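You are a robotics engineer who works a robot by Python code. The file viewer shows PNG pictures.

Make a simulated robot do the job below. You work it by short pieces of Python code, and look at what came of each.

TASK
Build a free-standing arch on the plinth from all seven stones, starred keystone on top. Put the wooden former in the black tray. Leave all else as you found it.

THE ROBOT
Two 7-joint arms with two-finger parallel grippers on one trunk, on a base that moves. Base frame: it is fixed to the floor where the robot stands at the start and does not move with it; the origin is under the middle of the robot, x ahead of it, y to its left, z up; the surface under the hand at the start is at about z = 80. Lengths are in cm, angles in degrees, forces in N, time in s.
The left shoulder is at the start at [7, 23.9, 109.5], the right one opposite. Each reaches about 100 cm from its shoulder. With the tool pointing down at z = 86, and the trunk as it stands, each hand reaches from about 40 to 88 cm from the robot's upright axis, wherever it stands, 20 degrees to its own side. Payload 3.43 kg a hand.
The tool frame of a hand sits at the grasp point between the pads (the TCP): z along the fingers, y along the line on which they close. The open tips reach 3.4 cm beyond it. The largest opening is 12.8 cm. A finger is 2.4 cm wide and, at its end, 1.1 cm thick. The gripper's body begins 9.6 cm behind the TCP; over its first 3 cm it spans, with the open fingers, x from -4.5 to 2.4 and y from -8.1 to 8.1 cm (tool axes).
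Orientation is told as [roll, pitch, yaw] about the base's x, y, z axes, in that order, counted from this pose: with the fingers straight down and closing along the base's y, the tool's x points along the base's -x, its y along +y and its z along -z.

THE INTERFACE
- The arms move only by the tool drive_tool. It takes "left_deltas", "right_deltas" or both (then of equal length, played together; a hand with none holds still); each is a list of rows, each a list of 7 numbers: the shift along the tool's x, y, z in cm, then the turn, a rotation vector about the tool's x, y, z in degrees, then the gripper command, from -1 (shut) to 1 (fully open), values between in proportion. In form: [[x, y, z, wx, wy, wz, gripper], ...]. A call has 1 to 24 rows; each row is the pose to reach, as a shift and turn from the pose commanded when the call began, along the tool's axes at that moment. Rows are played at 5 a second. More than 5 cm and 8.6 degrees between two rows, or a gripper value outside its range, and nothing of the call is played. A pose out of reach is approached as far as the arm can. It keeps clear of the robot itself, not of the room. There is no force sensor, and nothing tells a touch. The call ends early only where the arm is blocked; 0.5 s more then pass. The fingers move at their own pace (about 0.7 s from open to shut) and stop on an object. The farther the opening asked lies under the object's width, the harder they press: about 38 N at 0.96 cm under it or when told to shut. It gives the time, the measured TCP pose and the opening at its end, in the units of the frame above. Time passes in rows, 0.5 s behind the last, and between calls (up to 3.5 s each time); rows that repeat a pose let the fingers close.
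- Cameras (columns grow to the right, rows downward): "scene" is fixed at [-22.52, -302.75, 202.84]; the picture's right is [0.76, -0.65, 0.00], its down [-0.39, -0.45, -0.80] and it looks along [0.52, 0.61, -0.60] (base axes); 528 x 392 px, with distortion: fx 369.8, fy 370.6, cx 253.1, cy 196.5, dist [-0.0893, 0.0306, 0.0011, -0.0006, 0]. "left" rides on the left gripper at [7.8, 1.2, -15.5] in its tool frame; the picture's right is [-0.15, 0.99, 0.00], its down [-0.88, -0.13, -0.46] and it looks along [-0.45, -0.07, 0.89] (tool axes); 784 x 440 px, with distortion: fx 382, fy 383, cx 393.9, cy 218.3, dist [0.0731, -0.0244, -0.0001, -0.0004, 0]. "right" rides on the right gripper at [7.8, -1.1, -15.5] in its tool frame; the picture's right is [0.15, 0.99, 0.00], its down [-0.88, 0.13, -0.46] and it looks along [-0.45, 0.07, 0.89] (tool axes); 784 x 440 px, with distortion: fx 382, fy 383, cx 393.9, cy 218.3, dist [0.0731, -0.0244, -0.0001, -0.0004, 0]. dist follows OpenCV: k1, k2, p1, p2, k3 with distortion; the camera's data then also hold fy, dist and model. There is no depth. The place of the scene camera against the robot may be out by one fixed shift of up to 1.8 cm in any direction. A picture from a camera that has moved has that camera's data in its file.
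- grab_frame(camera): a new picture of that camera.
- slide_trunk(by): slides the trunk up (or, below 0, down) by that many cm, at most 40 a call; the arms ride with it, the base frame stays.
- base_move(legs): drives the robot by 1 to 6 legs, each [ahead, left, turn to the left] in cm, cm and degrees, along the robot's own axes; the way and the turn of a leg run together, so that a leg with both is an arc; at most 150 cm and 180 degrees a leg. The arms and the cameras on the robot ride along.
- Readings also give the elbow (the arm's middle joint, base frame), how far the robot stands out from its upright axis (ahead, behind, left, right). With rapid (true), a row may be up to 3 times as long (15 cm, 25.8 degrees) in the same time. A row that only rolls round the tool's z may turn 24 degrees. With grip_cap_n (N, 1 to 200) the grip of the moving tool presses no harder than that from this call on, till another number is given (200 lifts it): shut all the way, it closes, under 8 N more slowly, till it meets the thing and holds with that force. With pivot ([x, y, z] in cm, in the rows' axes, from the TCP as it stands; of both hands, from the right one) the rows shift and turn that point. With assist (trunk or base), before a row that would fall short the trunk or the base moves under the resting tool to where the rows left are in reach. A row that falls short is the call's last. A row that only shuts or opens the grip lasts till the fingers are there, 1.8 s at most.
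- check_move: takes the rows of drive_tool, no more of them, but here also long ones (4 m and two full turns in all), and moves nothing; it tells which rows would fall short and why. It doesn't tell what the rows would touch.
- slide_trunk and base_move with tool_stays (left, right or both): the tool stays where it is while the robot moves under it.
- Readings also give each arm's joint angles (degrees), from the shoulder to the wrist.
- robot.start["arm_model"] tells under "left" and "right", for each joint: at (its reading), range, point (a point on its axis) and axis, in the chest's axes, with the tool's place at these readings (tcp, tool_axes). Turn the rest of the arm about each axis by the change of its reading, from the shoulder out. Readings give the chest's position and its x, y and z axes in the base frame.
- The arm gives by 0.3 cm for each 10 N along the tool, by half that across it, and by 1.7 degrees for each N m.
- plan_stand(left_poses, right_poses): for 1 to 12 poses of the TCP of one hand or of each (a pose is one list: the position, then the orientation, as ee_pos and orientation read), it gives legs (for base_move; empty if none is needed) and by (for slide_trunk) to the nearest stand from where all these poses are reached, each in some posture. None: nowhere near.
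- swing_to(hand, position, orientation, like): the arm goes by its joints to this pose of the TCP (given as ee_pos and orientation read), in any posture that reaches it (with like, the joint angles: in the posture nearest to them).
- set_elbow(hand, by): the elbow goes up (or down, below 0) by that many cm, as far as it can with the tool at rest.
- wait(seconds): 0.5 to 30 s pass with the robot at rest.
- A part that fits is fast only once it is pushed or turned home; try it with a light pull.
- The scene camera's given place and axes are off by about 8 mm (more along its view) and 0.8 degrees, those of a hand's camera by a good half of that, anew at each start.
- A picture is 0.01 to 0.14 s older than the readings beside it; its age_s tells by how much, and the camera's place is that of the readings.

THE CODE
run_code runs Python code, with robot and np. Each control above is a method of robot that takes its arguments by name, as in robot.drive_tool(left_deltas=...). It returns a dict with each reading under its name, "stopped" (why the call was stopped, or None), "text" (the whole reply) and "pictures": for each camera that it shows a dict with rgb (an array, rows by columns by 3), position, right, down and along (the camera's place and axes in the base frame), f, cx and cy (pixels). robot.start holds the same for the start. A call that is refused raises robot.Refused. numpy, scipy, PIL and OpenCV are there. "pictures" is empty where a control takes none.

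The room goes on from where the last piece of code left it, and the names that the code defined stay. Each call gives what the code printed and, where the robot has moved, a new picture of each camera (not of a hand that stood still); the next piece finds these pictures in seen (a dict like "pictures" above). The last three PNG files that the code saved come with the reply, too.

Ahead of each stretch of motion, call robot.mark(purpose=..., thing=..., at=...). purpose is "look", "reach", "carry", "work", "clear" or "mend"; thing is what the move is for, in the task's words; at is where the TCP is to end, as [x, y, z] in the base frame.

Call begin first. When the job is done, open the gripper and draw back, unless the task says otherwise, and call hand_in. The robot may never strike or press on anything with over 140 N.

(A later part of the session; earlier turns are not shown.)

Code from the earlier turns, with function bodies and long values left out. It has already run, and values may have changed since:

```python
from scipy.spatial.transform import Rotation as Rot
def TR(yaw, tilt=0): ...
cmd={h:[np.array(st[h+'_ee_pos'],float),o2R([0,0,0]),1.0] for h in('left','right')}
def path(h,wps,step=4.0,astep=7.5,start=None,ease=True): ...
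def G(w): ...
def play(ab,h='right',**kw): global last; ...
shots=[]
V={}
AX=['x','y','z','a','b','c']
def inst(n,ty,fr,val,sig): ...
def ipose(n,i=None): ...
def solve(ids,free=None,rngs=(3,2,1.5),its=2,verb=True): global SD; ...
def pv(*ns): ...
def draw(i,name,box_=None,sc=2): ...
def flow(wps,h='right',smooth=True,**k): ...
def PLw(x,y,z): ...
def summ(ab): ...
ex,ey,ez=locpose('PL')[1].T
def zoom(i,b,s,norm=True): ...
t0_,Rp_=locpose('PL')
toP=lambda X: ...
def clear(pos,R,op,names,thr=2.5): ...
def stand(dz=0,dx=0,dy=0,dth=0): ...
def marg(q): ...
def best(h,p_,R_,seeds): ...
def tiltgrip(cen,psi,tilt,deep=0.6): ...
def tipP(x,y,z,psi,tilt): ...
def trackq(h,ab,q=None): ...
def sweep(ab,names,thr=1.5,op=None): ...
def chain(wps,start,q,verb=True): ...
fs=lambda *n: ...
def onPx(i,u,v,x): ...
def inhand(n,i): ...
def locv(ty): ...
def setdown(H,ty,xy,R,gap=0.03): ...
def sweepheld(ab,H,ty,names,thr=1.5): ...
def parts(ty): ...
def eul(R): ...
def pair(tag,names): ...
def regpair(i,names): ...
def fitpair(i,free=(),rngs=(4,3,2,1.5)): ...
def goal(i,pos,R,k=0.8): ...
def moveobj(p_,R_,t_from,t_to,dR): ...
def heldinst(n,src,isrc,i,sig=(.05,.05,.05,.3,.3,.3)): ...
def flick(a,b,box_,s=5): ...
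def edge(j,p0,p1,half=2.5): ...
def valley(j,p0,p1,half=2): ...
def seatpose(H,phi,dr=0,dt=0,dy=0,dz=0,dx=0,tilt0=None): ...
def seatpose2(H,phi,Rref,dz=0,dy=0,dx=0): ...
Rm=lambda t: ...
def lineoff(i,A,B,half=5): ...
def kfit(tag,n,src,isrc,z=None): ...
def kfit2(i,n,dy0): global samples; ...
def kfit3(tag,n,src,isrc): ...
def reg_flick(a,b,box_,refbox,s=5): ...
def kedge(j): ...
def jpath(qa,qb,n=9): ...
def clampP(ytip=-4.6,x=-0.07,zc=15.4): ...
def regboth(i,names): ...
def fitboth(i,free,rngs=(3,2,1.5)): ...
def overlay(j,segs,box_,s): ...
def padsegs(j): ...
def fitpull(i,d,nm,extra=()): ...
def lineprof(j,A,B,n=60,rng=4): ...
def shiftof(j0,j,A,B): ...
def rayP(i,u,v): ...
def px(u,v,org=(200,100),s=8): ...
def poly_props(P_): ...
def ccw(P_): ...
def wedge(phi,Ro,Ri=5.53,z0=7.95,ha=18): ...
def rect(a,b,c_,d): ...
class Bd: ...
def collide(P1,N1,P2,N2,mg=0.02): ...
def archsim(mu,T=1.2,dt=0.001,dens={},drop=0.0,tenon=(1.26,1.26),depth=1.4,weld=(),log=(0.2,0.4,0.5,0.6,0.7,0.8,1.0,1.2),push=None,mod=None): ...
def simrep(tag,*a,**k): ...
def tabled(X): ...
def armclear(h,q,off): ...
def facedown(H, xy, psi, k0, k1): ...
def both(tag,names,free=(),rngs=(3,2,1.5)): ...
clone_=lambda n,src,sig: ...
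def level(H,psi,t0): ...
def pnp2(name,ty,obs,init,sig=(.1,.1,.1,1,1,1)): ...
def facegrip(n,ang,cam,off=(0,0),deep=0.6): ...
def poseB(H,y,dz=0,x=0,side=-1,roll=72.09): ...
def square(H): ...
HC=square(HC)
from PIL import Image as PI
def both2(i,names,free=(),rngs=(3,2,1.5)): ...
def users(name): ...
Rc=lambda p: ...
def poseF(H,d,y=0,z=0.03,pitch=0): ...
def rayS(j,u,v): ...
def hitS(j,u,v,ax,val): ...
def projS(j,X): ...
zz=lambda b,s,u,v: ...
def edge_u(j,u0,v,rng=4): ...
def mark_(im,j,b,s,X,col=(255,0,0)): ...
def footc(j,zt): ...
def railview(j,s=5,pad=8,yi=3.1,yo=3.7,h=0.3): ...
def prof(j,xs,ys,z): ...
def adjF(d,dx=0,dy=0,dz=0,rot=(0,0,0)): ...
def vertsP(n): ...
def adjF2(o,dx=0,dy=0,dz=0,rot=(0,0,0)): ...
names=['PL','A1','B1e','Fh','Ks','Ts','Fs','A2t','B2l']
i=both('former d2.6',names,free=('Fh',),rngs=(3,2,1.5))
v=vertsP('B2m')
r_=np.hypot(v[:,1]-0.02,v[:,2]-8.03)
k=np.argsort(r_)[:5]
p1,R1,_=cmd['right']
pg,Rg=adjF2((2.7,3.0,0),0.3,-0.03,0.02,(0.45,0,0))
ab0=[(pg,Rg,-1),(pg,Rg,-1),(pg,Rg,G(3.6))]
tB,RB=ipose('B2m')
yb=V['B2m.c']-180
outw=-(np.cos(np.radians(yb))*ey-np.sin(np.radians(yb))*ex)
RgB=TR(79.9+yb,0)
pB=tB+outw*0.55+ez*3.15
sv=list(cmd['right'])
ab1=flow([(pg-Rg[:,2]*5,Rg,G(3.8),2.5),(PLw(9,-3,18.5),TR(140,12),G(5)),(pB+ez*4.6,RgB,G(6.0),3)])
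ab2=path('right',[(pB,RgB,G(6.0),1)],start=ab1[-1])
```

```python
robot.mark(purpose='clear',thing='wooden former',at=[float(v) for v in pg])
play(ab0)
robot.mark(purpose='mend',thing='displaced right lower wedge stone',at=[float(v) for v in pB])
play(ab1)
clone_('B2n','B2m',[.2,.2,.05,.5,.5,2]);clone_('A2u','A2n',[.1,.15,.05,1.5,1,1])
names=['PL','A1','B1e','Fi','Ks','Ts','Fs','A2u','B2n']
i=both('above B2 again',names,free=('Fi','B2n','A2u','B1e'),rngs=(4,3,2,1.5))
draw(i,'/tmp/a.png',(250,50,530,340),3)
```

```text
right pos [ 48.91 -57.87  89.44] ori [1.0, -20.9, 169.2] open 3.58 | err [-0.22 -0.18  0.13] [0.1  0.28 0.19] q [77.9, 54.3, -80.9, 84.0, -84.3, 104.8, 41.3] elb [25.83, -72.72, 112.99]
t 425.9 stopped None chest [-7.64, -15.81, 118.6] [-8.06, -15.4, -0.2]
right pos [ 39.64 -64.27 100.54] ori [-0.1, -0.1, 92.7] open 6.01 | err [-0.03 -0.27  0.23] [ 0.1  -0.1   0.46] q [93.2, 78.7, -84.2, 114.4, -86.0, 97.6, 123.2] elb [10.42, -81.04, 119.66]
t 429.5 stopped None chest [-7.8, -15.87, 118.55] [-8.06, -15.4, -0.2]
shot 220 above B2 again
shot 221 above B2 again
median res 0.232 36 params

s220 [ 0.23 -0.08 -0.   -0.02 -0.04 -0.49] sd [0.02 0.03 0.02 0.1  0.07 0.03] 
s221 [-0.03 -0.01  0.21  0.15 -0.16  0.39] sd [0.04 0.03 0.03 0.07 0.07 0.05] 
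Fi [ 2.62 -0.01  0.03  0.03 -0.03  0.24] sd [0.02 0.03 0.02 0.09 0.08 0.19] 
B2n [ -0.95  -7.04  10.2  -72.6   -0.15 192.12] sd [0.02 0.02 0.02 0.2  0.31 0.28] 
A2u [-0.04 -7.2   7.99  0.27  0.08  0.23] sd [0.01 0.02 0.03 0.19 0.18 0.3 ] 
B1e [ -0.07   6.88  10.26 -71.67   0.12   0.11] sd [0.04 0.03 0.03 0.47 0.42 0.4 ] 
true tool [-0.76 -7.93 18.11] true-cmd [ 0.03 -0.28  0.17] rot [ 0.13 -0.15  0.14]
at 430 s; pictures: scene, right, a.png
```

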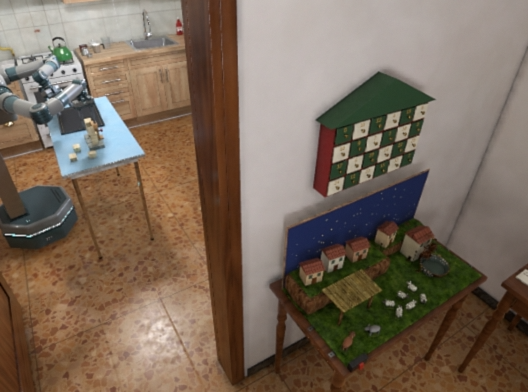

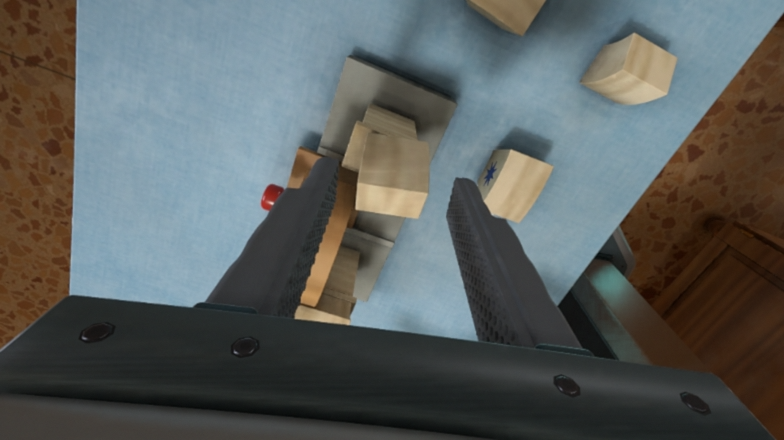

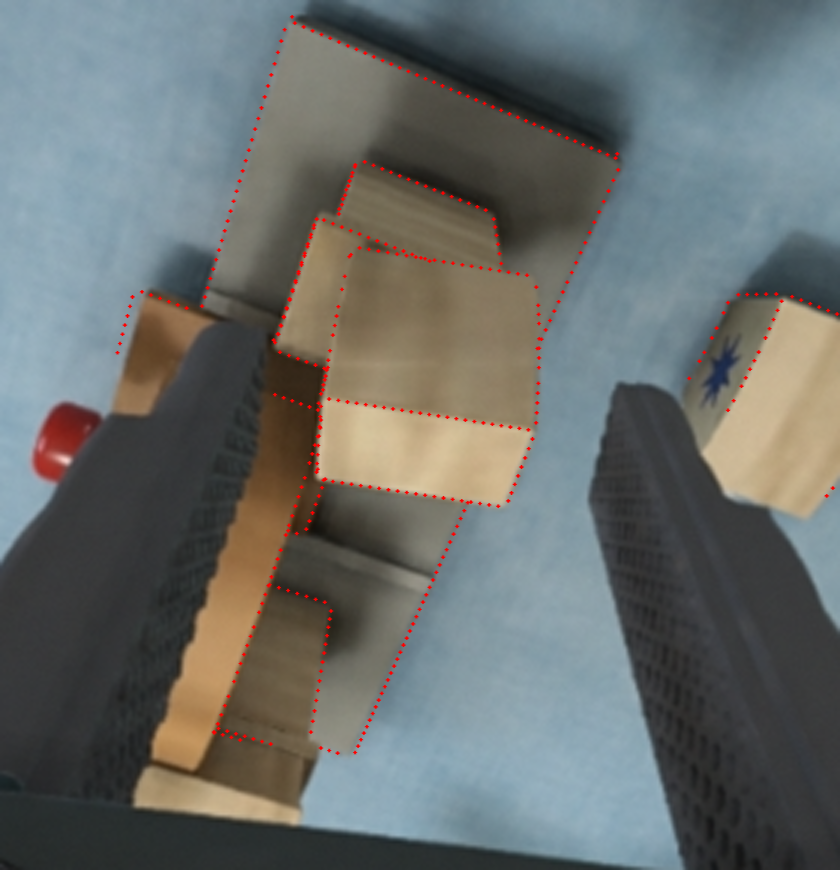

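```python
V['f1']=4.03;V['fh']=0.65
tB,RB=ipose('B2n');yb=V['B2n.c']-180;outw=-(np.cos(np.radians(yb))*ey-np.sin(np.radians(yb))*ex)
RgB=TR(79.9+yb,0);pB=tB+outw*0.6+ez*3.15
print(clear(pB,RgB,5.6,['Fi','A2u'],2))
pg,Rg=goal(220,pB,RgB,0.9)
robot.mark(purpose='mend',thing='displaced right lower wedge stone',at=[float(v) for v in pg])
ab=flow([(pg+ez*1.0,Rg,G(5.7),2.0),(pg,Rg,G(5.4),1.0)])+[(pg,Rg,-1)]
play(ab,grip_cap_n=30)
clone_('B2o','B2n',[.2,.2,.1,1,1,2])
names=['PL','A1','B1e','Fi','Ks','Ts','Fs','A2u','B2o']
i=both('B2 regripped',names,free=('B2o','Fi'),rngs=(3,2,1.5))
HB=inhand('B2o',i);print(HB[0],eul(HB[1]))
draw(i,'/tmp/a.png',(250,50,530,340),3)
```

```text
{'fing/Fi': 0.5, 'fing/A2u': 1.95}
right pos [ 39.66 -64.05  95.71] ori [0.6, -0.1, 92.3] open 4.16 | err [-0.   -0.33  0.15] [0.17 0.45 0.4 ] q [88.1, 78.7, -86.2, 114.8, -89.4, 92.2, 123.8] elb [10.35, -80.67, 118.45]
t 431.8 stopped None chest [-7.78, -15.87, 118.55] [-8.06, -15.4, -0.2]
shot 222 B2 regripped
shot 223 B2 regripped
median res 0.212 24 params

s222 [-0.05  0.04  0.09  0.14 -0.16 -0.42] sd [0.01 0.02 0.02 0.07 0.06 0.02] 
s223 [-0.02 -0.    0.2   0.14 -0.15  0.38] sd [0.03 0.02 0.03 0.06 0.06 0.04] 
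B2o [ -0.92  -7.04  10.2  -72.65  -0.25 192.19] sd [0.01 0.01 0.02 0.16 0.35 0.27] 
Fi [2.59 0.02 0.03 0.02 0.06 0.65] sd [0.01 0.02 0.02 0.1  0.08 0.24] 
true tool [-0.8  -7.67 13.31] true-cmd [ 0.05 -0.3   0.12] rot [0.21 0.28 0.1 ]
[-0.64 -0.04  3.11] [np.float64(107.5310621123703), np.float64(-0.1290912119862958), np.float64(89.93688761939946)]
at 432 s; pictures: scene, right, a.png
```

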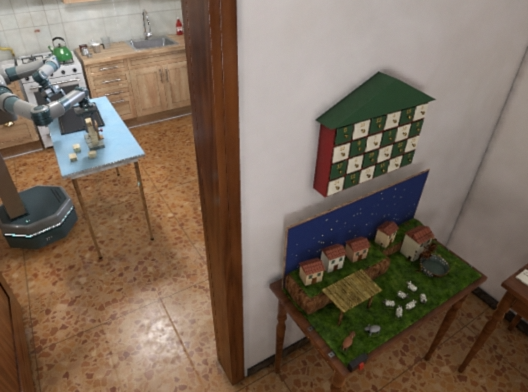

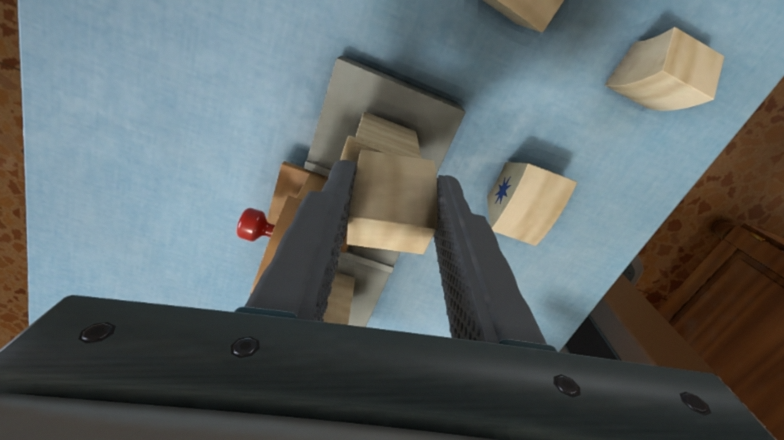

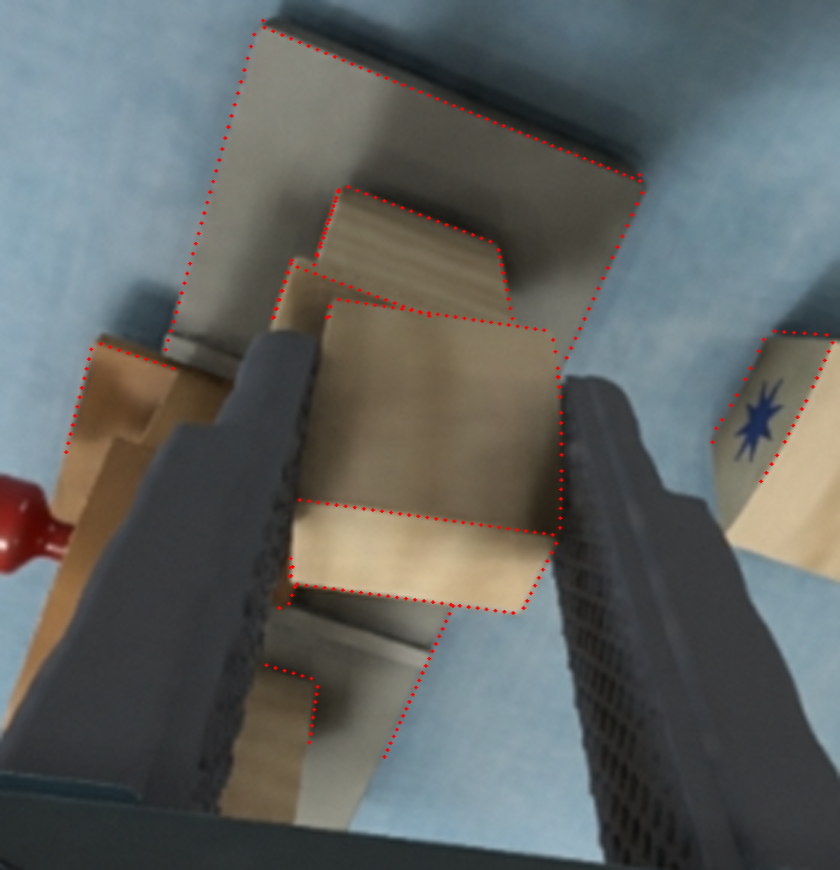

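```python
print(hitS(222,237.5,224,2,5.61))
p1,R1,_=cmd['right'];off=np.array([0.03,-0.27,0.17]);W_=lambda x,y,z:PLw(x-off[0],y-off[1],z-off[2])
Rv=TR(79.9,0)
ab=flow([(p1+ez*0.9-ey*0.7-ex*0.1,R1,-1,1.2),(W_(3,-9,14.4),TR(85,0),-1,3),(W_(9,-7.5,13.5),Rv,-1),(W_(11.6,-2.5,9.8),Rv,-1),(W_(11.3,0,8),Rv,-1,2)])
ab2=path('right',[(W_(8.1,0,8),Rv,-1,0.6)],start=ab[-1])
sweep(ab,['A1','B1e','A2u','Fi','PL'],1.8,op=4.16);sweepheld(ab,HB,'vous',['A2u','Fi','PL'],1.8);print(len(ab),len(ab2));summ(ab+ab2)
print(np.round([toP(a[0]) for a in ab],1))
```

```text
[7.55 0.21 5.61]
clearances {'fing/Fi': (0.54, 7)}
held clearances {'A2u': (0.06, 0), 'Fi': (0.13, 0)}
11 6
n 17 end q [ 83.  62. -88. 101. -94.  87. 138.] maxerr 0.0 elbow end [ 21. -76. 116.] lowest [ 23. -75. 116.]
[[-0.9 -7.5 13.4]
 [-0.5 -8.  13.9]
 [ 1.  -8.4 14.2]
 [ 3.2 -8.5 14.1]
 [ 6.  -8.  13.8]
 [ 8.6 -6.9 13. ]
 [10.3 -4.7 11.5]
 [11.3 -2.5  9.8]
 [11.4 -1.   8.7]
 [11.3  0.   8. ]
 [11.3  0.3  7.8]]
at 432 s; pictures: none, as the robot has not moved
```

```python
ab2=path('right',[(W_(8.25,0,8),Rv,-1,0.6)],start=ab[-1])
robot.mark(purpose='work',thing='push the wooden former back under the arch',at=[float(v) for v in ab2[-1][0]])
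play(ab+ab2)
inst('Fj','former','plinth',[0.15,-0.02,0,0,0,0],[.4,.1,.02,0.1,.1,1])
t_=cmd['right'][0]+cmd['right'][1]@HB[0]+Rp_@off
inst('B2p','vous','plinth',[*toP(t_),-72.5,0,180],[.3,.3,.3,2,2,2])
names=['PL','A1','B1e','Fj','Ks','Ts','Fs','A2u','B2p']
i=both('former pushed',names,free=('B2p','Fj'),rngs=(4,3,2,1.5))
draw(i,'/tmp/a.png',(250,50,650,340),3);draw(i+1,'/tmp/b.png',(300,30,520,290),4)
```

```text
right pos [ 49.94 -58.07  90.41] ori [0.2, -0.2, 80.2] open 4.16 | err [ 0.   -0.27  0.21] [0.23 0.16 0.3 ] q [84.7, 62.7, -88.8, 101.1, -93.0, 87.0, 138.1] elb [21.13, -76.21, 116.17]
t 435.7 stopped None chest [-7.71, -15.87, 118.39] [-8.06, -15.4, -0.2]
shot 224 former pushed
shot 225 former pushed
median res 0.224 24 params

s224 [ 0.09 -0.11  0.04 -0.   -0.06  0.15] sd [0.01 0.01 0.01 0.04 0.03 0.03] 
s225 [-0.04  0.01  0.2   0.11 -0.19  0.39] sd [0.03 0.02 0.03 0.06 0.06 0.04] 
B2p [  8.31   0.71   4.97 -72.38  -0.25 180.35] sd [0.01 0.02 0.03 0.16 0.37 0.28] 
Fj [0.2  0.   0.05 0.14 0.09 0.49] sd [0.01 0.01 0.01 0.06 0.07 0.1 ] 
true tool [8.3  0.05 8.1 ] true-cmd [ 0.08 -0.22  0.27] rot [0.21 0.28 0.53]
at 436 s; pictures: scene, right, a.png, b.png
```

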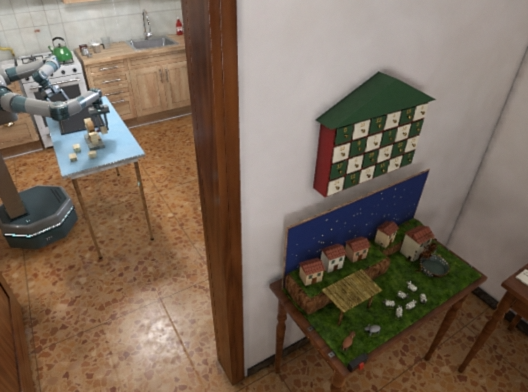

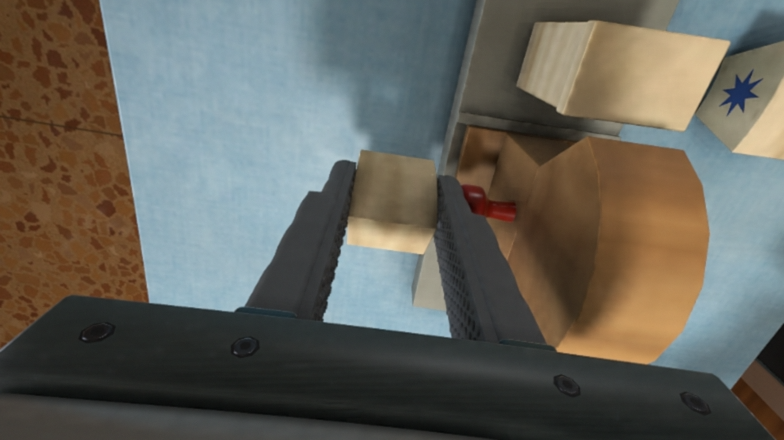

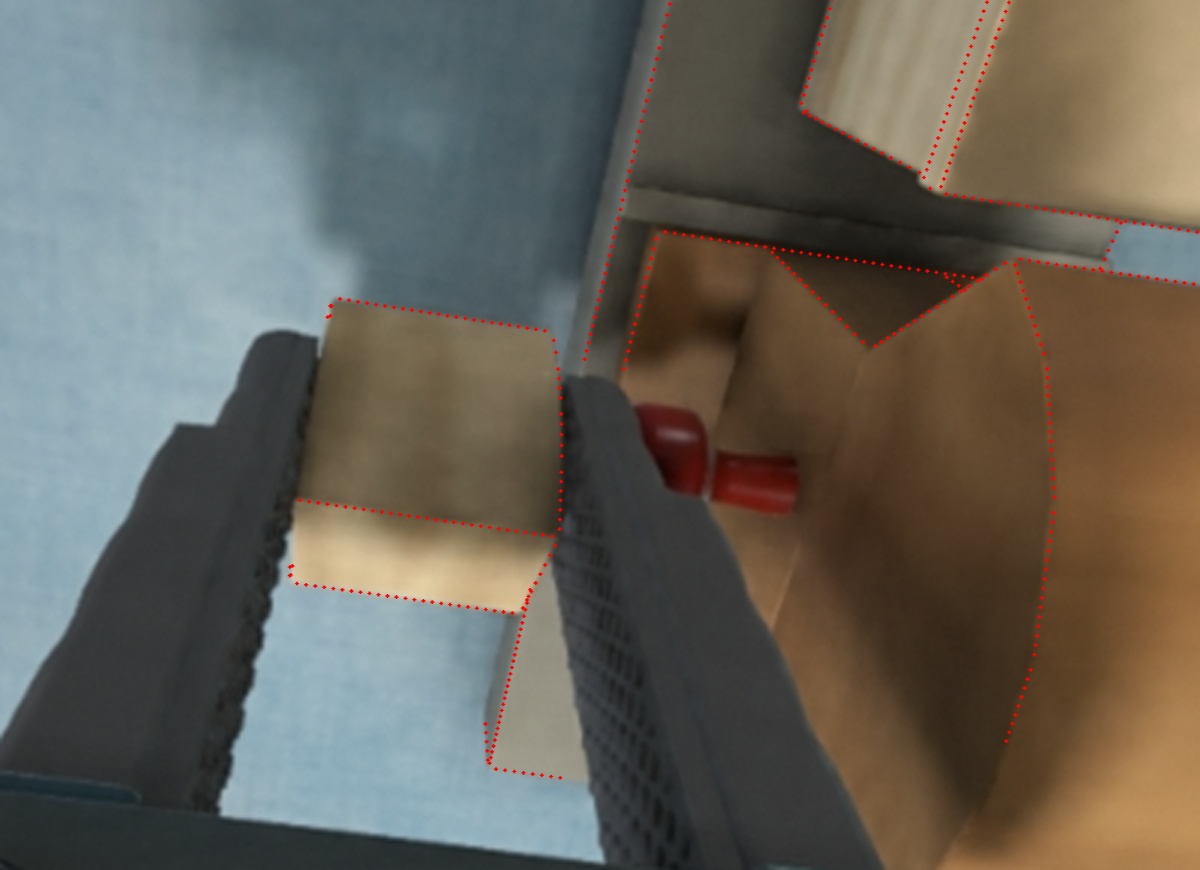

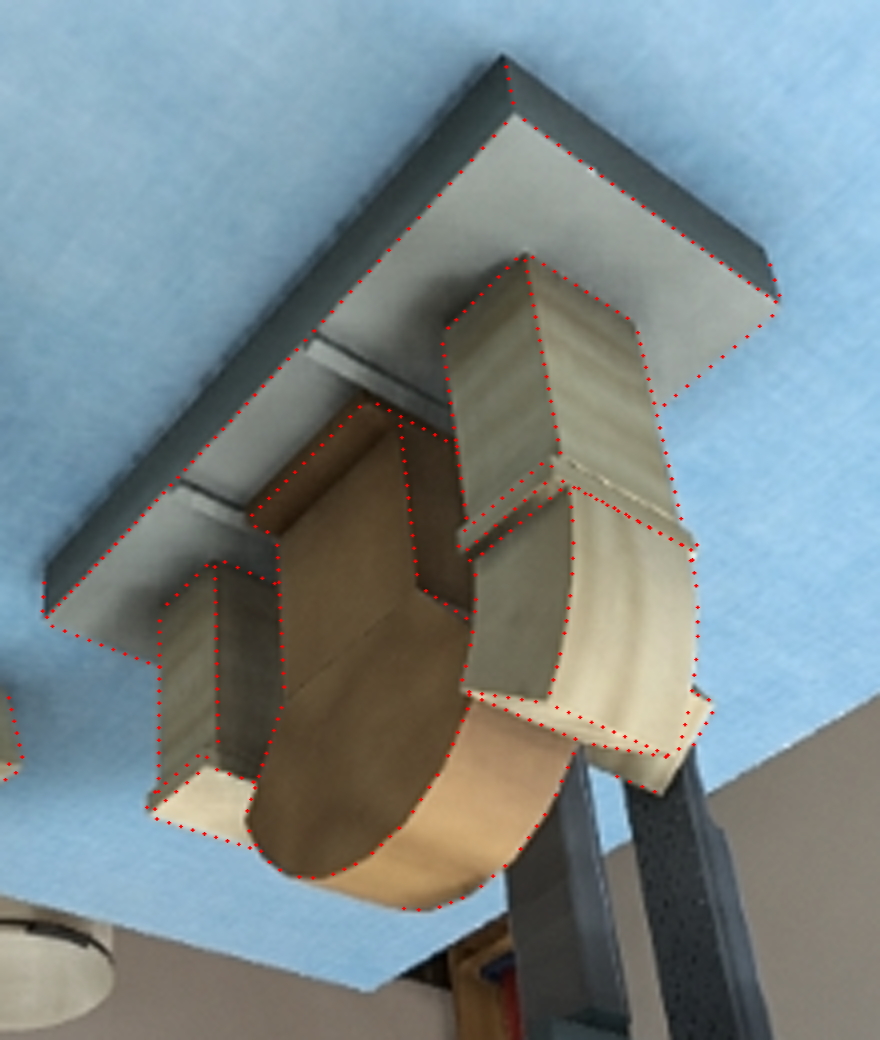

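```python
p1,R1,_=cmd['right']
pT,RT=poseB(HB,-7.2,0.25,0,roll=72.6);pg,Rg=goal(222,pT,RT,1.0)
Rg=Rot.from_rotvec(-np.radians([0.1,0.2,0.15])@Rp_.T).as_matrix()@RT
print(toP(pT),toP(pg))
ab=flow([(p1+ex*1.2+ez*0.3,R1,-1,1.3),(W_(9,-5.5,12.8),Rg,-1),(W_(5.5,-8.8,14.8),Rg,-1),(pg-ey*0.9+ez*0.9,Rg,-1,3),(pg,Rg,-1,0.7)])
sweep(ab,['A1','B1e','A2u','Fj','PL'],1.8,op=4.16);sweepheld(ab,HB,'vous',['A2u','Fj','PL'],1.8);print(len(ab));print(np.round([toP(a[0]) for a in ab],1))
```

```text
[-0.03 -7.85 13.53] [-0.08 -7.54 13.41]
clearances {'fing/Fj': (0.11, 0)}
held clearances {'Fj': (0.19, 10), 'A2u': (0.09, 10)}
11
[[ 8.5  0.3  7.9]
 [ 9.1 -0.3  8.5]
 [ 9.2 -2.5 10.4]
 [ 8.7 -5.  12.4]
 [ 7.2 -6.9 13.6]
 [ 5.3 -8.2 14.4]
 [ 2.7 -8.5 14.5]
 [ 0.5 -8.4 14.2]
 [-0.1 -8.  13.9]
 [-0.1 -7.6 13.5]
 [-0.1 -7.5 13.4]]
at 436 s; pictures: none, as the robot has not moved
```

```python
robot.mark(purpose='carry',thing='lower wedge stone on the right pier',at=[float(v) for v in pg])
play(ab)
inst('B2q','vous','plinth',[0,-7.2,10.45,-72.6,0,180],[.3,.3,.3,2,2,2]);clone_('Fk','Fj',[.1,.1,.02,.1,.1,1])
names=['PL','A1','B1e','Fk','Ks','Ts','Fs','A2u','B2q']
i=both('B2 over again',names,free=('B2q','Fk'),rngs=(3,2,1.5))
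draw(i,'/tmp/a.png',(250,50,530,340),3)
```

```text
right pos [ 40.24 -64.38  96.  ] ori [0.1, 0.0, 79.8] open 4.16 | err [-0.15 -0.35  0.22] [-0.    0.17  0.14] q [89.3, 78.2, -86.5, 113.7, -89.2, 92.7, 135.6] elb [10.77, -80.56, 118.38]
t 438.3 stopped None chest [-7.74, -15.98, 118.07] [-8.06, -15.4, -0.2]
shot 226 B2 over again
shot 227 B2 over again
median res 0.199 24 params

s226 [ 0.03 -0.08  0.08  0.22 -0.06 -0.44] sd [0.02 0.02 0.03 0.09 0.08 0.03] 
s227 [-0.04  0.01  0.21  0.11 -0.2   0.39] sd [0.03 0.02 0.03 0.06 0.06 0.04] 
B2q [  0.01  -7.2   10.54 -72.76   0.11 179.47] sd [0.02 0.02 0.02 0.18 0.35 0.26] 
Fk [ 0.23 -0.07  0.05  0.14  0.13  0.59] sd [0.02 0.03 0.02 0.1  0.09 0.23] 
true tool [-0.03 -7.85 13.65] true-cmd [ 0.06 -0.31  0.24] rot [ 0.22  0.16 -0.24]
at 438 s; pictures: scene, right, a.png
```

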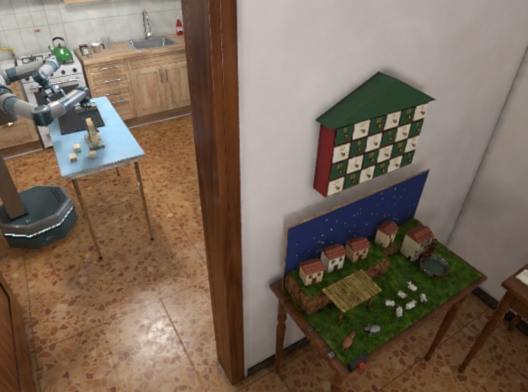

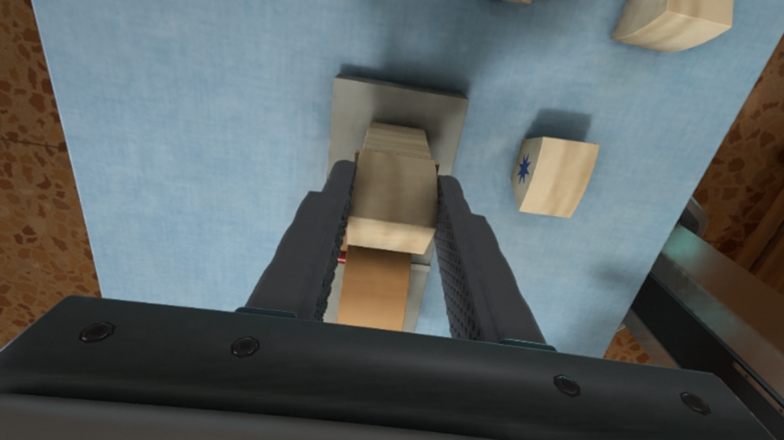

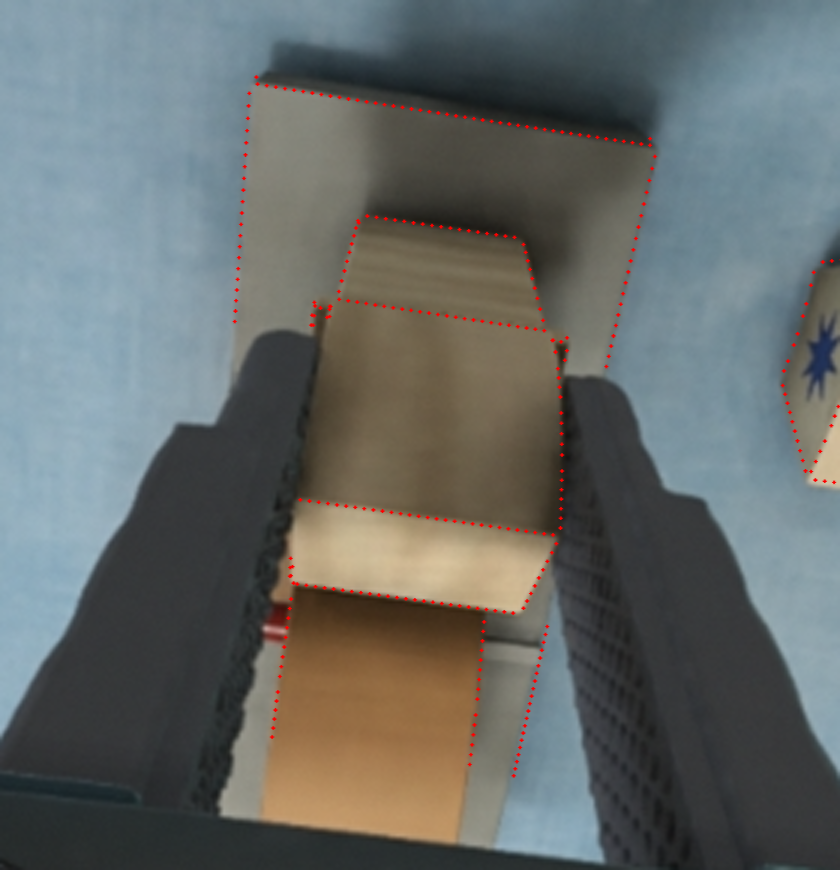

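```python
p1,R1,_=cmd['right'];R2=Rot.from_rotvec(np.radians([-0.1,0,0.45])@Rp_.T).as_matrix()@R1
pg=p1-ez*0.31+ey*0.40-ex*0.02
robot.mark(purpose='carry',thing='lower wedge stone on the right pier',at=[float(v) for v in pg])
play([(p1-ez*0.2+ey*0.1,R2,-1),(p1-ez*0.28+ey*0.25,R2,-1),(pg,R2,-1)])
inst('B2r','vous','plinth',[0,-6.82,10.23,-72.6,0,180],[.3,.3,.3,2,2,2]);clone_('Fl','Fj',[.1,.1,.02,.1,.1,1])
names=['PL','A1','B1e','Fl','Ks','Ts','Fs','A2u','B2r']
i=both('B2 snug',names,free=('B2r','Fl'),rngs=(3,2,1.5))
PI.fromarray(flick(227,i+1,(320,90,500,290),4)).save('/tmp/a.png')
```

```text
right pos [ 40.4  -64.01  95.67] ori [0.1, 0.0, 80.4] open 4.16 | err [-0.04 -0.38  0.2 ] [0.1  0.16 0.29] q [89.0, 78.0, -86.6, 113.9, -89.4, 92.3, 135.5] elb [10.78, -80.83, 118.13]
t 439.2 stopped None chest [-7.75, -15.97, 118.07] [-8.06, -15.4, -0.2]
shot 228 B2 snug
shot 229 B2 snug
median res 0.197 24 params

s228 [ 0.   -0.17  0.01  0.07  0.06 -0.37] sd [0.02 0.02 0.03 0.08 0.07 0.03] 
s229 [-0.05  0.02  0.21  0.11 -0.21  0.4 ] sd [0.03 0.02 0.03 0.06 0.06 0.04] 
B2r [ -0.06  -6.92  10.22 -72.44  -0.12 180.11] sd [0.01 0.02 0.02 0.18 0.36 0.27] 
Fl [ 0.23 -0.07  0.05  0.15  0.13  0.54] sd [0.02 0.03 0.02 0.09 0.09 0.22] 
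true tool [-0.09 -7.54 13.3 ] true-cmd [ 0.01 -0.4   0.21] rot [ 0.15  0.22 -0.14]
at 439 s; pictures: scene, right, a.png
```

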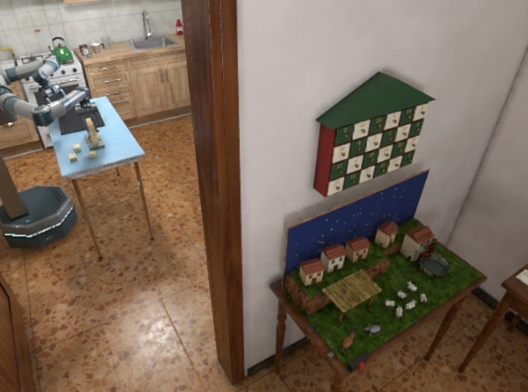

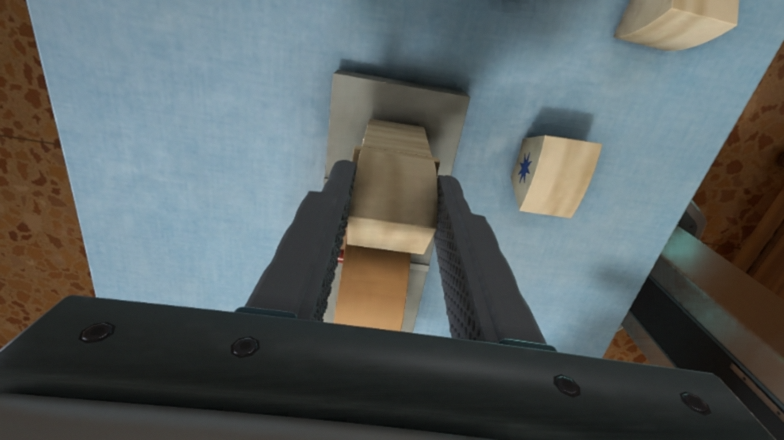

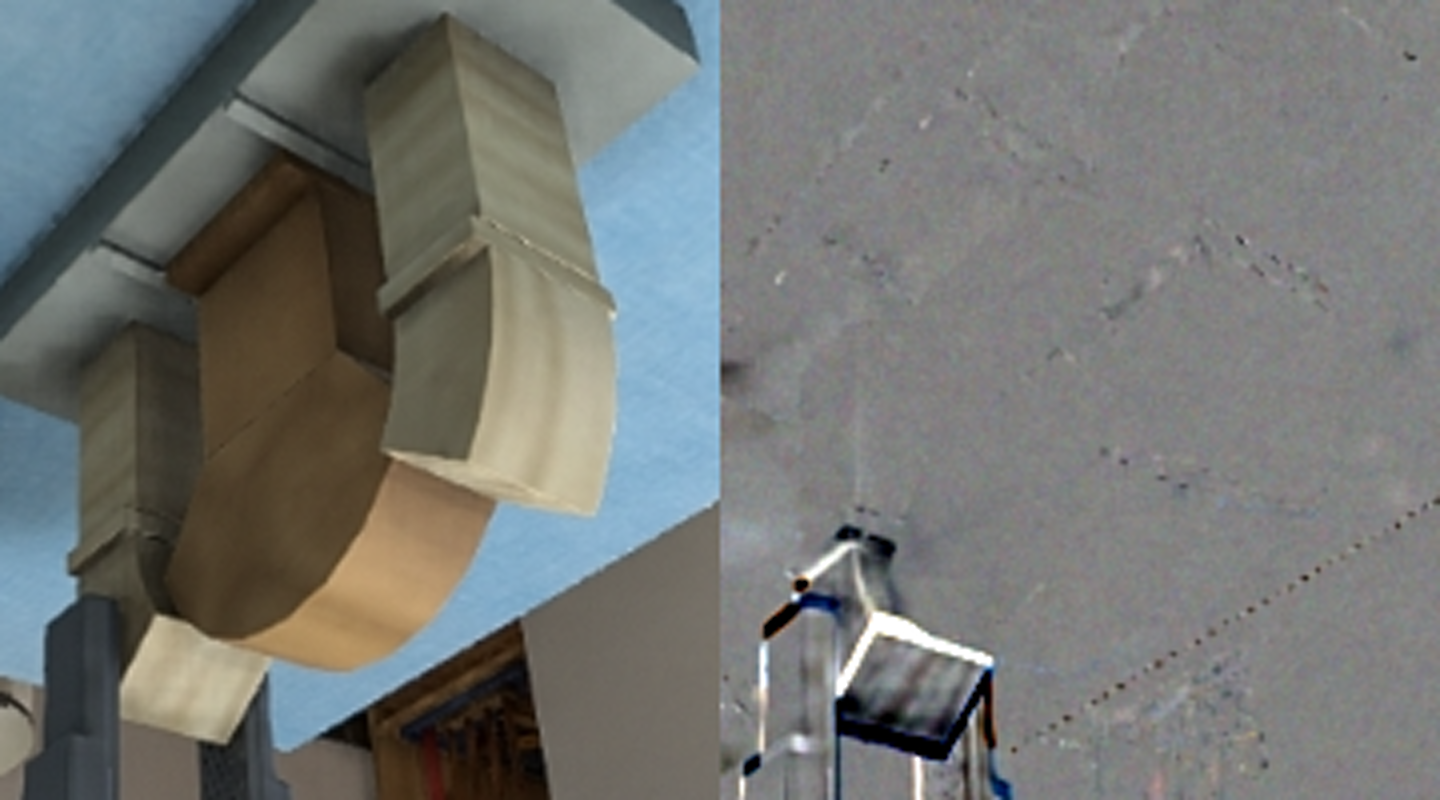

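```python
p1,R1,_=cmd['right']
pg=p1+ey*0.17+ez*0.02+ex*0.03
robot.mark(purpose='carry',thing='lower wedge stone on the right pier',at=[float(v) for v in pg])
play([(p1+ey*0.08+ez*0.04,R1,-1),(pg,R1,-1)])
inst('B2s','vous','plinth',[0,-6.76,10.23,-72.6,0,180],[.3,.3,.3,2,2,2]);clone_('Fm','Fj',[.1,.1,.02,.3,.1,1])
names=['PL','A1','B1e','Fm','Ks','Ts','Fs','A2u','B2s']
i=both('B2 snug2',names,free=('B2s','Fm'),rngs=(3,2,1.5))
PI.fromarray(flick(229,i+1,(320,90,500,290),4)).save('/tmp/a.png')
```

```text
right pos [ 40.4  -63.9   95.76] ori [0.1, 0.0, 80.4] open 4.16 | err [-0.1  -0.43  0.27] [0.1  0.16 0.29] q [89.0, 77.8, -86.5, 114.0, -89.3, 92.4, 135.9] elb [11.16, -80.72, 118.51]
t 439.9 stopped None chest [-7.75, -15.99, 118.06] [-8.06, -15.4, -0.2]
shot 230 B2 snug2
shot 231 B2 snug2
median res 0.198 24 params

s230 [ 0.01 -0.11 -0.11  0.29  0.03 -0.46] sd [0.01 0.01 0.02 0.06 0.07 0.03] 
s231 [-0.05  0.02  0.21  0.13 -0.21  0.4 ] sd [0.03 0.02 0.03 0.06 0.06 0.04] 
B2s [ -0.03  -6.76  10.21 -72.76  -0.14 180.05] sd [0.01 0.01 0.02 0.14 0.36 0.25] 
Fm [ 0.26 -0.03  0.05  0.12  0.13  0.64] sd [0.02 0.03 0.02 0.21 0.09 0.22] 
true tool [-0.05 -7.41 13.32] true-cmd [ 0.02 -0.44  0.2 ] rot [ 0.36  0.31 -0.17]
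at 440 s; pictures: scene, a.png
```

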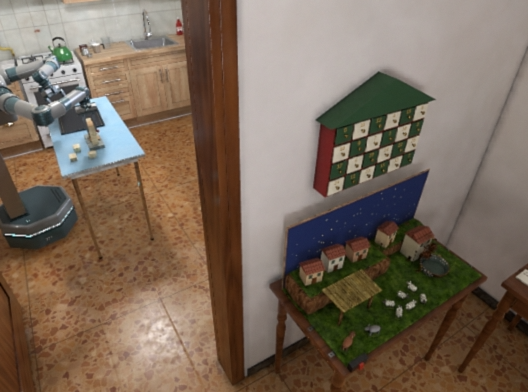

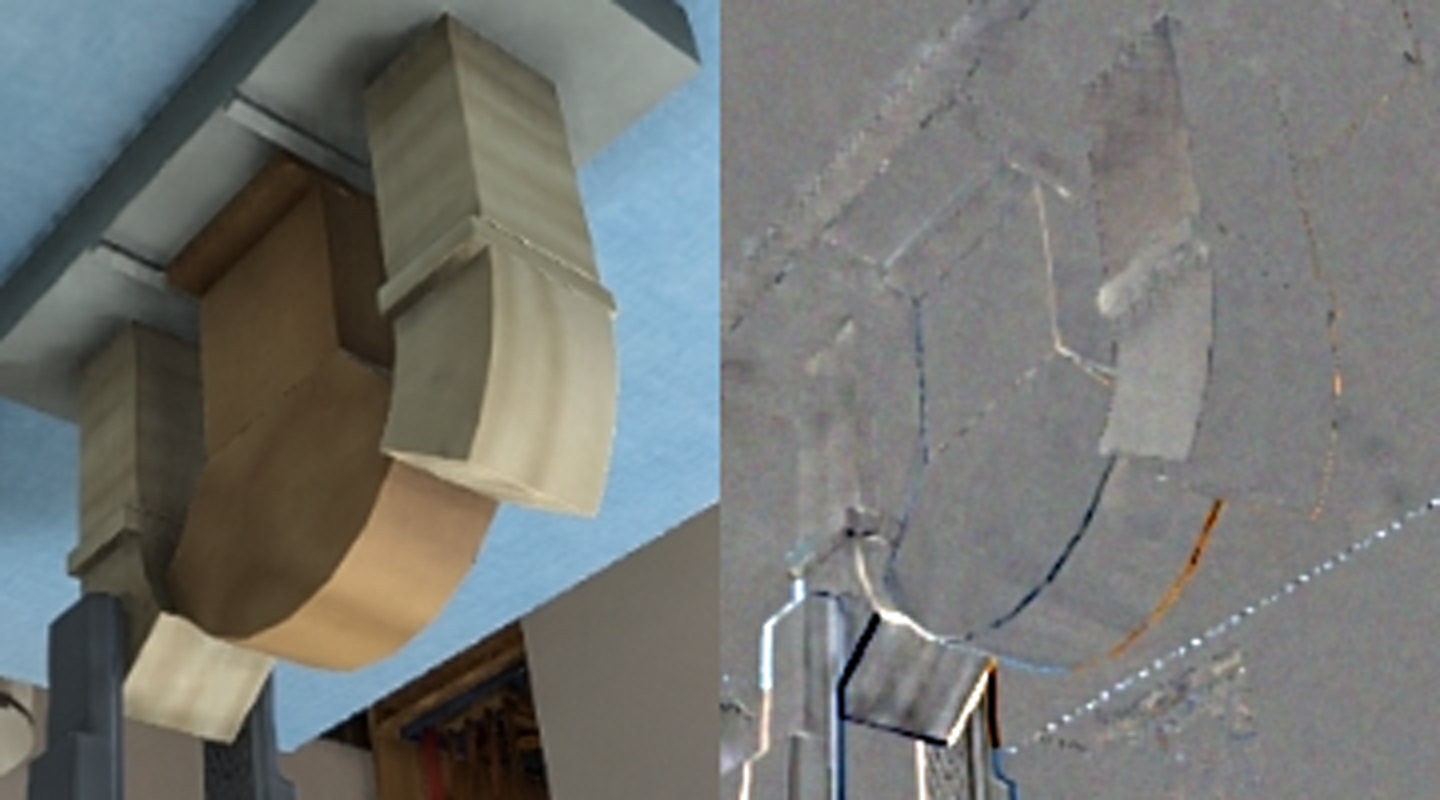

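```python
print([round(V['Fs.'+k],2) for k in AX],[round(V['Ts.'+k],2) for k in AX],[round(V['Ks.'+k],2) for k in AX])
p1,R1,_=cmd['right'];pset=p1-ez*0.04
ab0=[(pset,R1,-1),(pset,R1,G(6.2))]
tS,RS=ipose('Fs');RgS=TR(79.9+V['Fs.c'],0);pS=tS+ez*3.05
sv=list(cmd['right']);cmd['right']=list(ab0[-1])
ab1=flow([(pset+ez*4.2,R1,G(6.2),2.2),(PLw(-7,-12,17),R1,G(6.2)),(pS+ez*5,RgS,G(6.2),3.5)])
cmd['right']=sv
sweep(ab1,['A1','B1e','A2u','B2s','Fm','PL','Ks','Ts','Fs'],1.5);summ(ab1)
robot.mark(purpose='clear',thing='lower wedge stone on the right pier',at=[float(v) for v in pset+ez*4.2])
play(ab0)
robot.mark(purpose='reach',thing='upper left wedge stone',at=[float(v) for v in pS])
play(ab1)
clone_('B2t','B2s',[.1,.1,.05,.7,.5,1]);clone_('Fs2','Fs',[.2,.2,.05,.5,.5,2])
names=['PL','A1','B1e','Fm','Ks','Ts','Fs2','A2u','B2t']
i=both('above Fs',names,free=('B2t','Fs2'),rngs=(4,3,2,1.5))
draw(i,'/tmp/a.png',(250,50,530,340),3)
```

```text
[np.float64(-16.73), np.float64(-18.33), np.float64(-0.1), np.float64(-72.27), np.float64(1.3), np.float64(-4.62)] [np.float64(-4.82), np.float64(-20.22), np.float64(-0.48), 0.0, 0.0, np.float64(-98.76)] [np.float64(-12.61), np.float64(-7.03), np.float64(-0.46), 0.0, 0.0, np.float64(0.4)]
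clearances {'fing/B2s': (0.5, 2), 'fing/Fm': (0.9, 0), 'fing/Fs': (1.22, 11)}
n 12 end q [ 86. 106. -95. 129. -94.  83. 128.] maxerr 0.0 elbow end [-10. -82. 118.] lowest [ 11. -81. 118.]
right pos [ 40.41 -63.86  95.73] ori [0.2, 0.0, 80.4] open 6.17 | err [-0.09 -0.39  0.28] [0.11 0.26 0.29] q [88.9, 77.8, -86.5, 114.0, -89.3, 92.4, 135.8] elb [11.01, -80.39, 118.13]
t 440.8 stopped None chest [-7.75, -15.97, 118.07] [-8.06, -15.4, -0.2]
right pos [ 21.98 -71.82  90.65] ori [-0.1, -0.2, 75.5] open 6.17 | err [-0.13 -0.1   0.33] [ 0.17 -0.15  0.22] q [87.0, 106.6, -95.1, 129.1, -94.5, 83.0, 127.1] elb [-10.56, -81.38, 118.45]
t 443.6 stopped None chest [-7.95, -15.88, 118.41] [-8.06, -15.4, -0.2]
shot 232 above Fs
shot 233 above Fs
median res 0.189 24 params

s232 [ 0.05 -0.04 -0.02 -0.29 -0.24  0.01] sd [0.01 0.02 0.03 0.11 0.08 0.05] 
s233 [-0.05  0.05  0.22  0.08 -0.2   0.36] sd [0.03 0.02 0.03 0.06 0.06 0.05] 
B2t [ -0.05  -6.81  10.22 -72.63   0.02 180.36] sd [0.04 0.06 0.04 0.57 0.39 0.61] 
Fs2 [-16.74 -18.46  -0.17 -71.62   0.71  -4.16] sd [0.02 0.02 0.02 0.38 0.34 0.29] 
true tool [-16.77 -18.42   8.2 ] true-cmd [-0.04 -0.09  0.25] rot [-0.03 -0.23  0.3 ]
at 444 s; pictures: scene, right, a.png
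```

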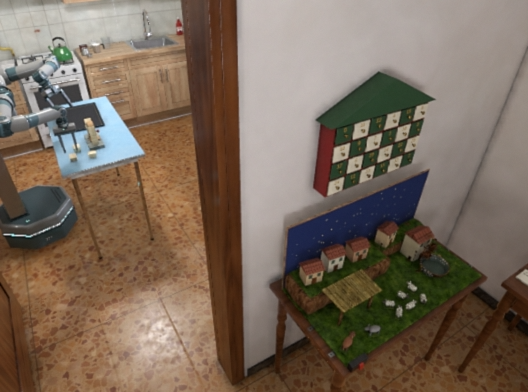

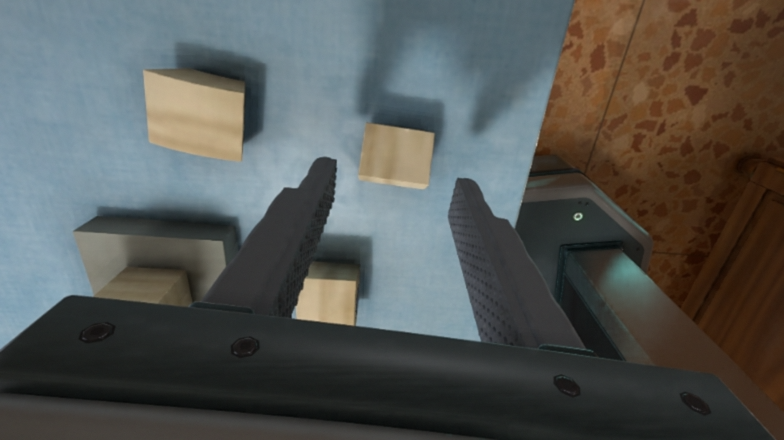

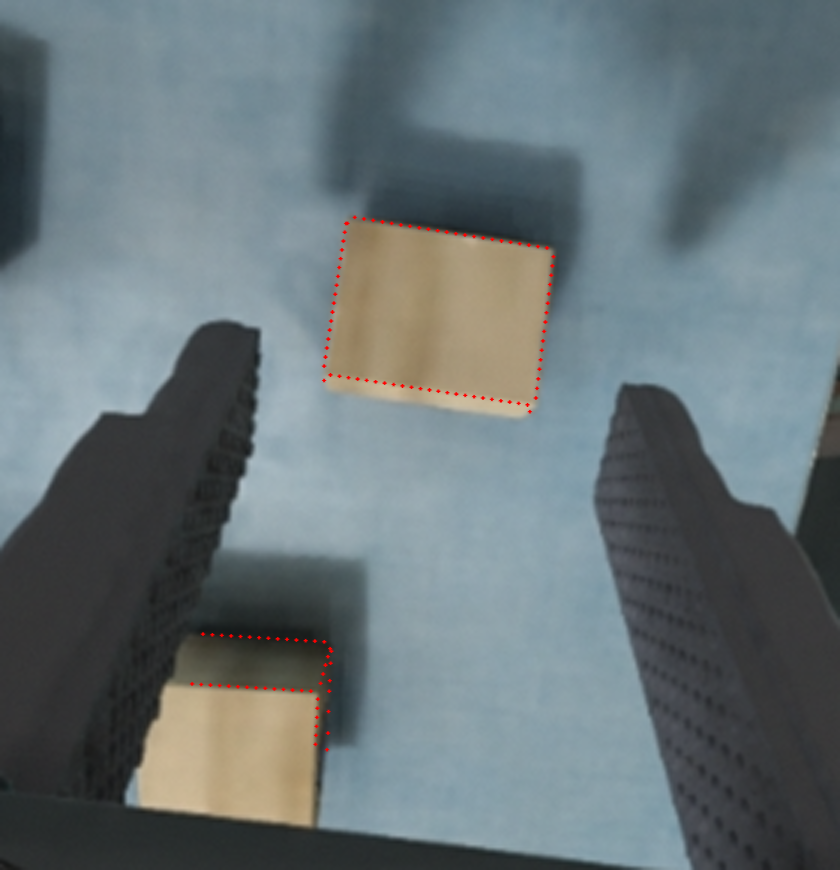

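```python
tS,RS=ipose('Fs2');RgS=TR(79.9+V['Fs2.c'],0);pS=tS+ez*2.95+ey*0.1
pg,Rg=goal(232,pS,RgS,0.9)
robot.mark(purpose='reach',thing='upper left wedge stone',at=[float(v) for v in pg])
ab=flow([(pg+ez*1.0,Rg,G(5.7),2.2),(pg,Rg,G(5.3),1.0)])+[(pg,Rg,-1)]
play(ab,grip_cap_n=30)
clone_('Fs3','Fs2',[.2,.2,.1,1,1,2])
names=['PL','A1','B1e','Fm','Ks','Ts','Fs3','A2u','B2t']
i=both('Fs gripped',names,free=('Fs3',),rngs=(3,2,1.5))
H1=inhand('Fs3',i);print(H1[0],eul(H1[1]));H1s=square(H1)
draw(i,'/tmp/a.png',(250,50,530,340),3)
pT,RT=seatpose(H1s,36,dr=0.8,dt=-0.8);print(toP(pT),RT[:,2]@Rp_,RT[:,0]@Rp_)
p1,R1,_=cmd['right']
ab=flow([(p1+ez*5+ey*0.5,R1,-1,2.6),(PLw(-10,-9,18),TR(78,18),-1),(pT+ez*3.5-ex*2.5-ey*1,RT,-1),(pT+ez*1.2,RT,-1,2),(pT,RT,-1,1.2)])
sweep(ab,['A1','B1e','A2u','B2t','Fm','PL','Ks','Ts'],2,op=4.2);sweepheld(ab,H1s,'vous',['A1','B1e','A2u','B2t','Fm','PL','Ks','Ts'],2);summ(ab)
```

```text
right pos [ 22.02 -71.91  85.11] ori [0.5, -0.3, 75.5] open 4.19 | err [-0.12 -0.23  0.19] [0.35 0.21 0.03] q [82.6, 104.5, -101.5, 127.1, -99.8, 74.0, 128.1] elb [-9.06, -81.88, 118.74]
t 445.7 stopped None chest [-7.95, -15.88, 118.41] [-8.06, -15.4, -0.2]
shot 234 Fs gripped
shot 235 Fs gripped
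median res 0.162 18 params

s234 [ 0.07  0.05  0.23  0.2   0.   -0.66] sd [0.01 0.02 0.03 0.12 0.12 0.09] 
s235 [-0.06  0.04  0.23  0.08 -0.22  0.38] sd [0.03 0.02 0.02 0.06 0.06 0.05] 
Fs3 [-16.77 -18.36  -0.11 -72.08   0.68  -4.89] sd [0.02 0.02 0.02 0.19 0.45 0.24] 
true tool [-16.77 -18.41   2.88] true-cmd [-0.07 -0.13  0.33] rot [ 0.53  0.19 -0.54]
[-0.02 -0.01  2.99] [np.float64(107.40015403683213), np.float64(-0.23707885682096982), np.float64(-90.05741413666571)]
[-0.    2.22 17.24] [ 0.   0.6 -0.8] [-0.  -0.8 -0.6]
clearances {'fing/table': (1.99, 0), 'fing/Fm': (1.27, 14)}
held clearances {'Fm': (0.72, 14), 'B1e': (0.98, 14)}
n 15 end q [ 89.  81. -89. 109. -60.  69. 123.] maxerr 0.0 elbow end [  9. -81. 118.] lowest [  9. -81. 118.]
at 446 s; pictures: scene, right, a.png
```

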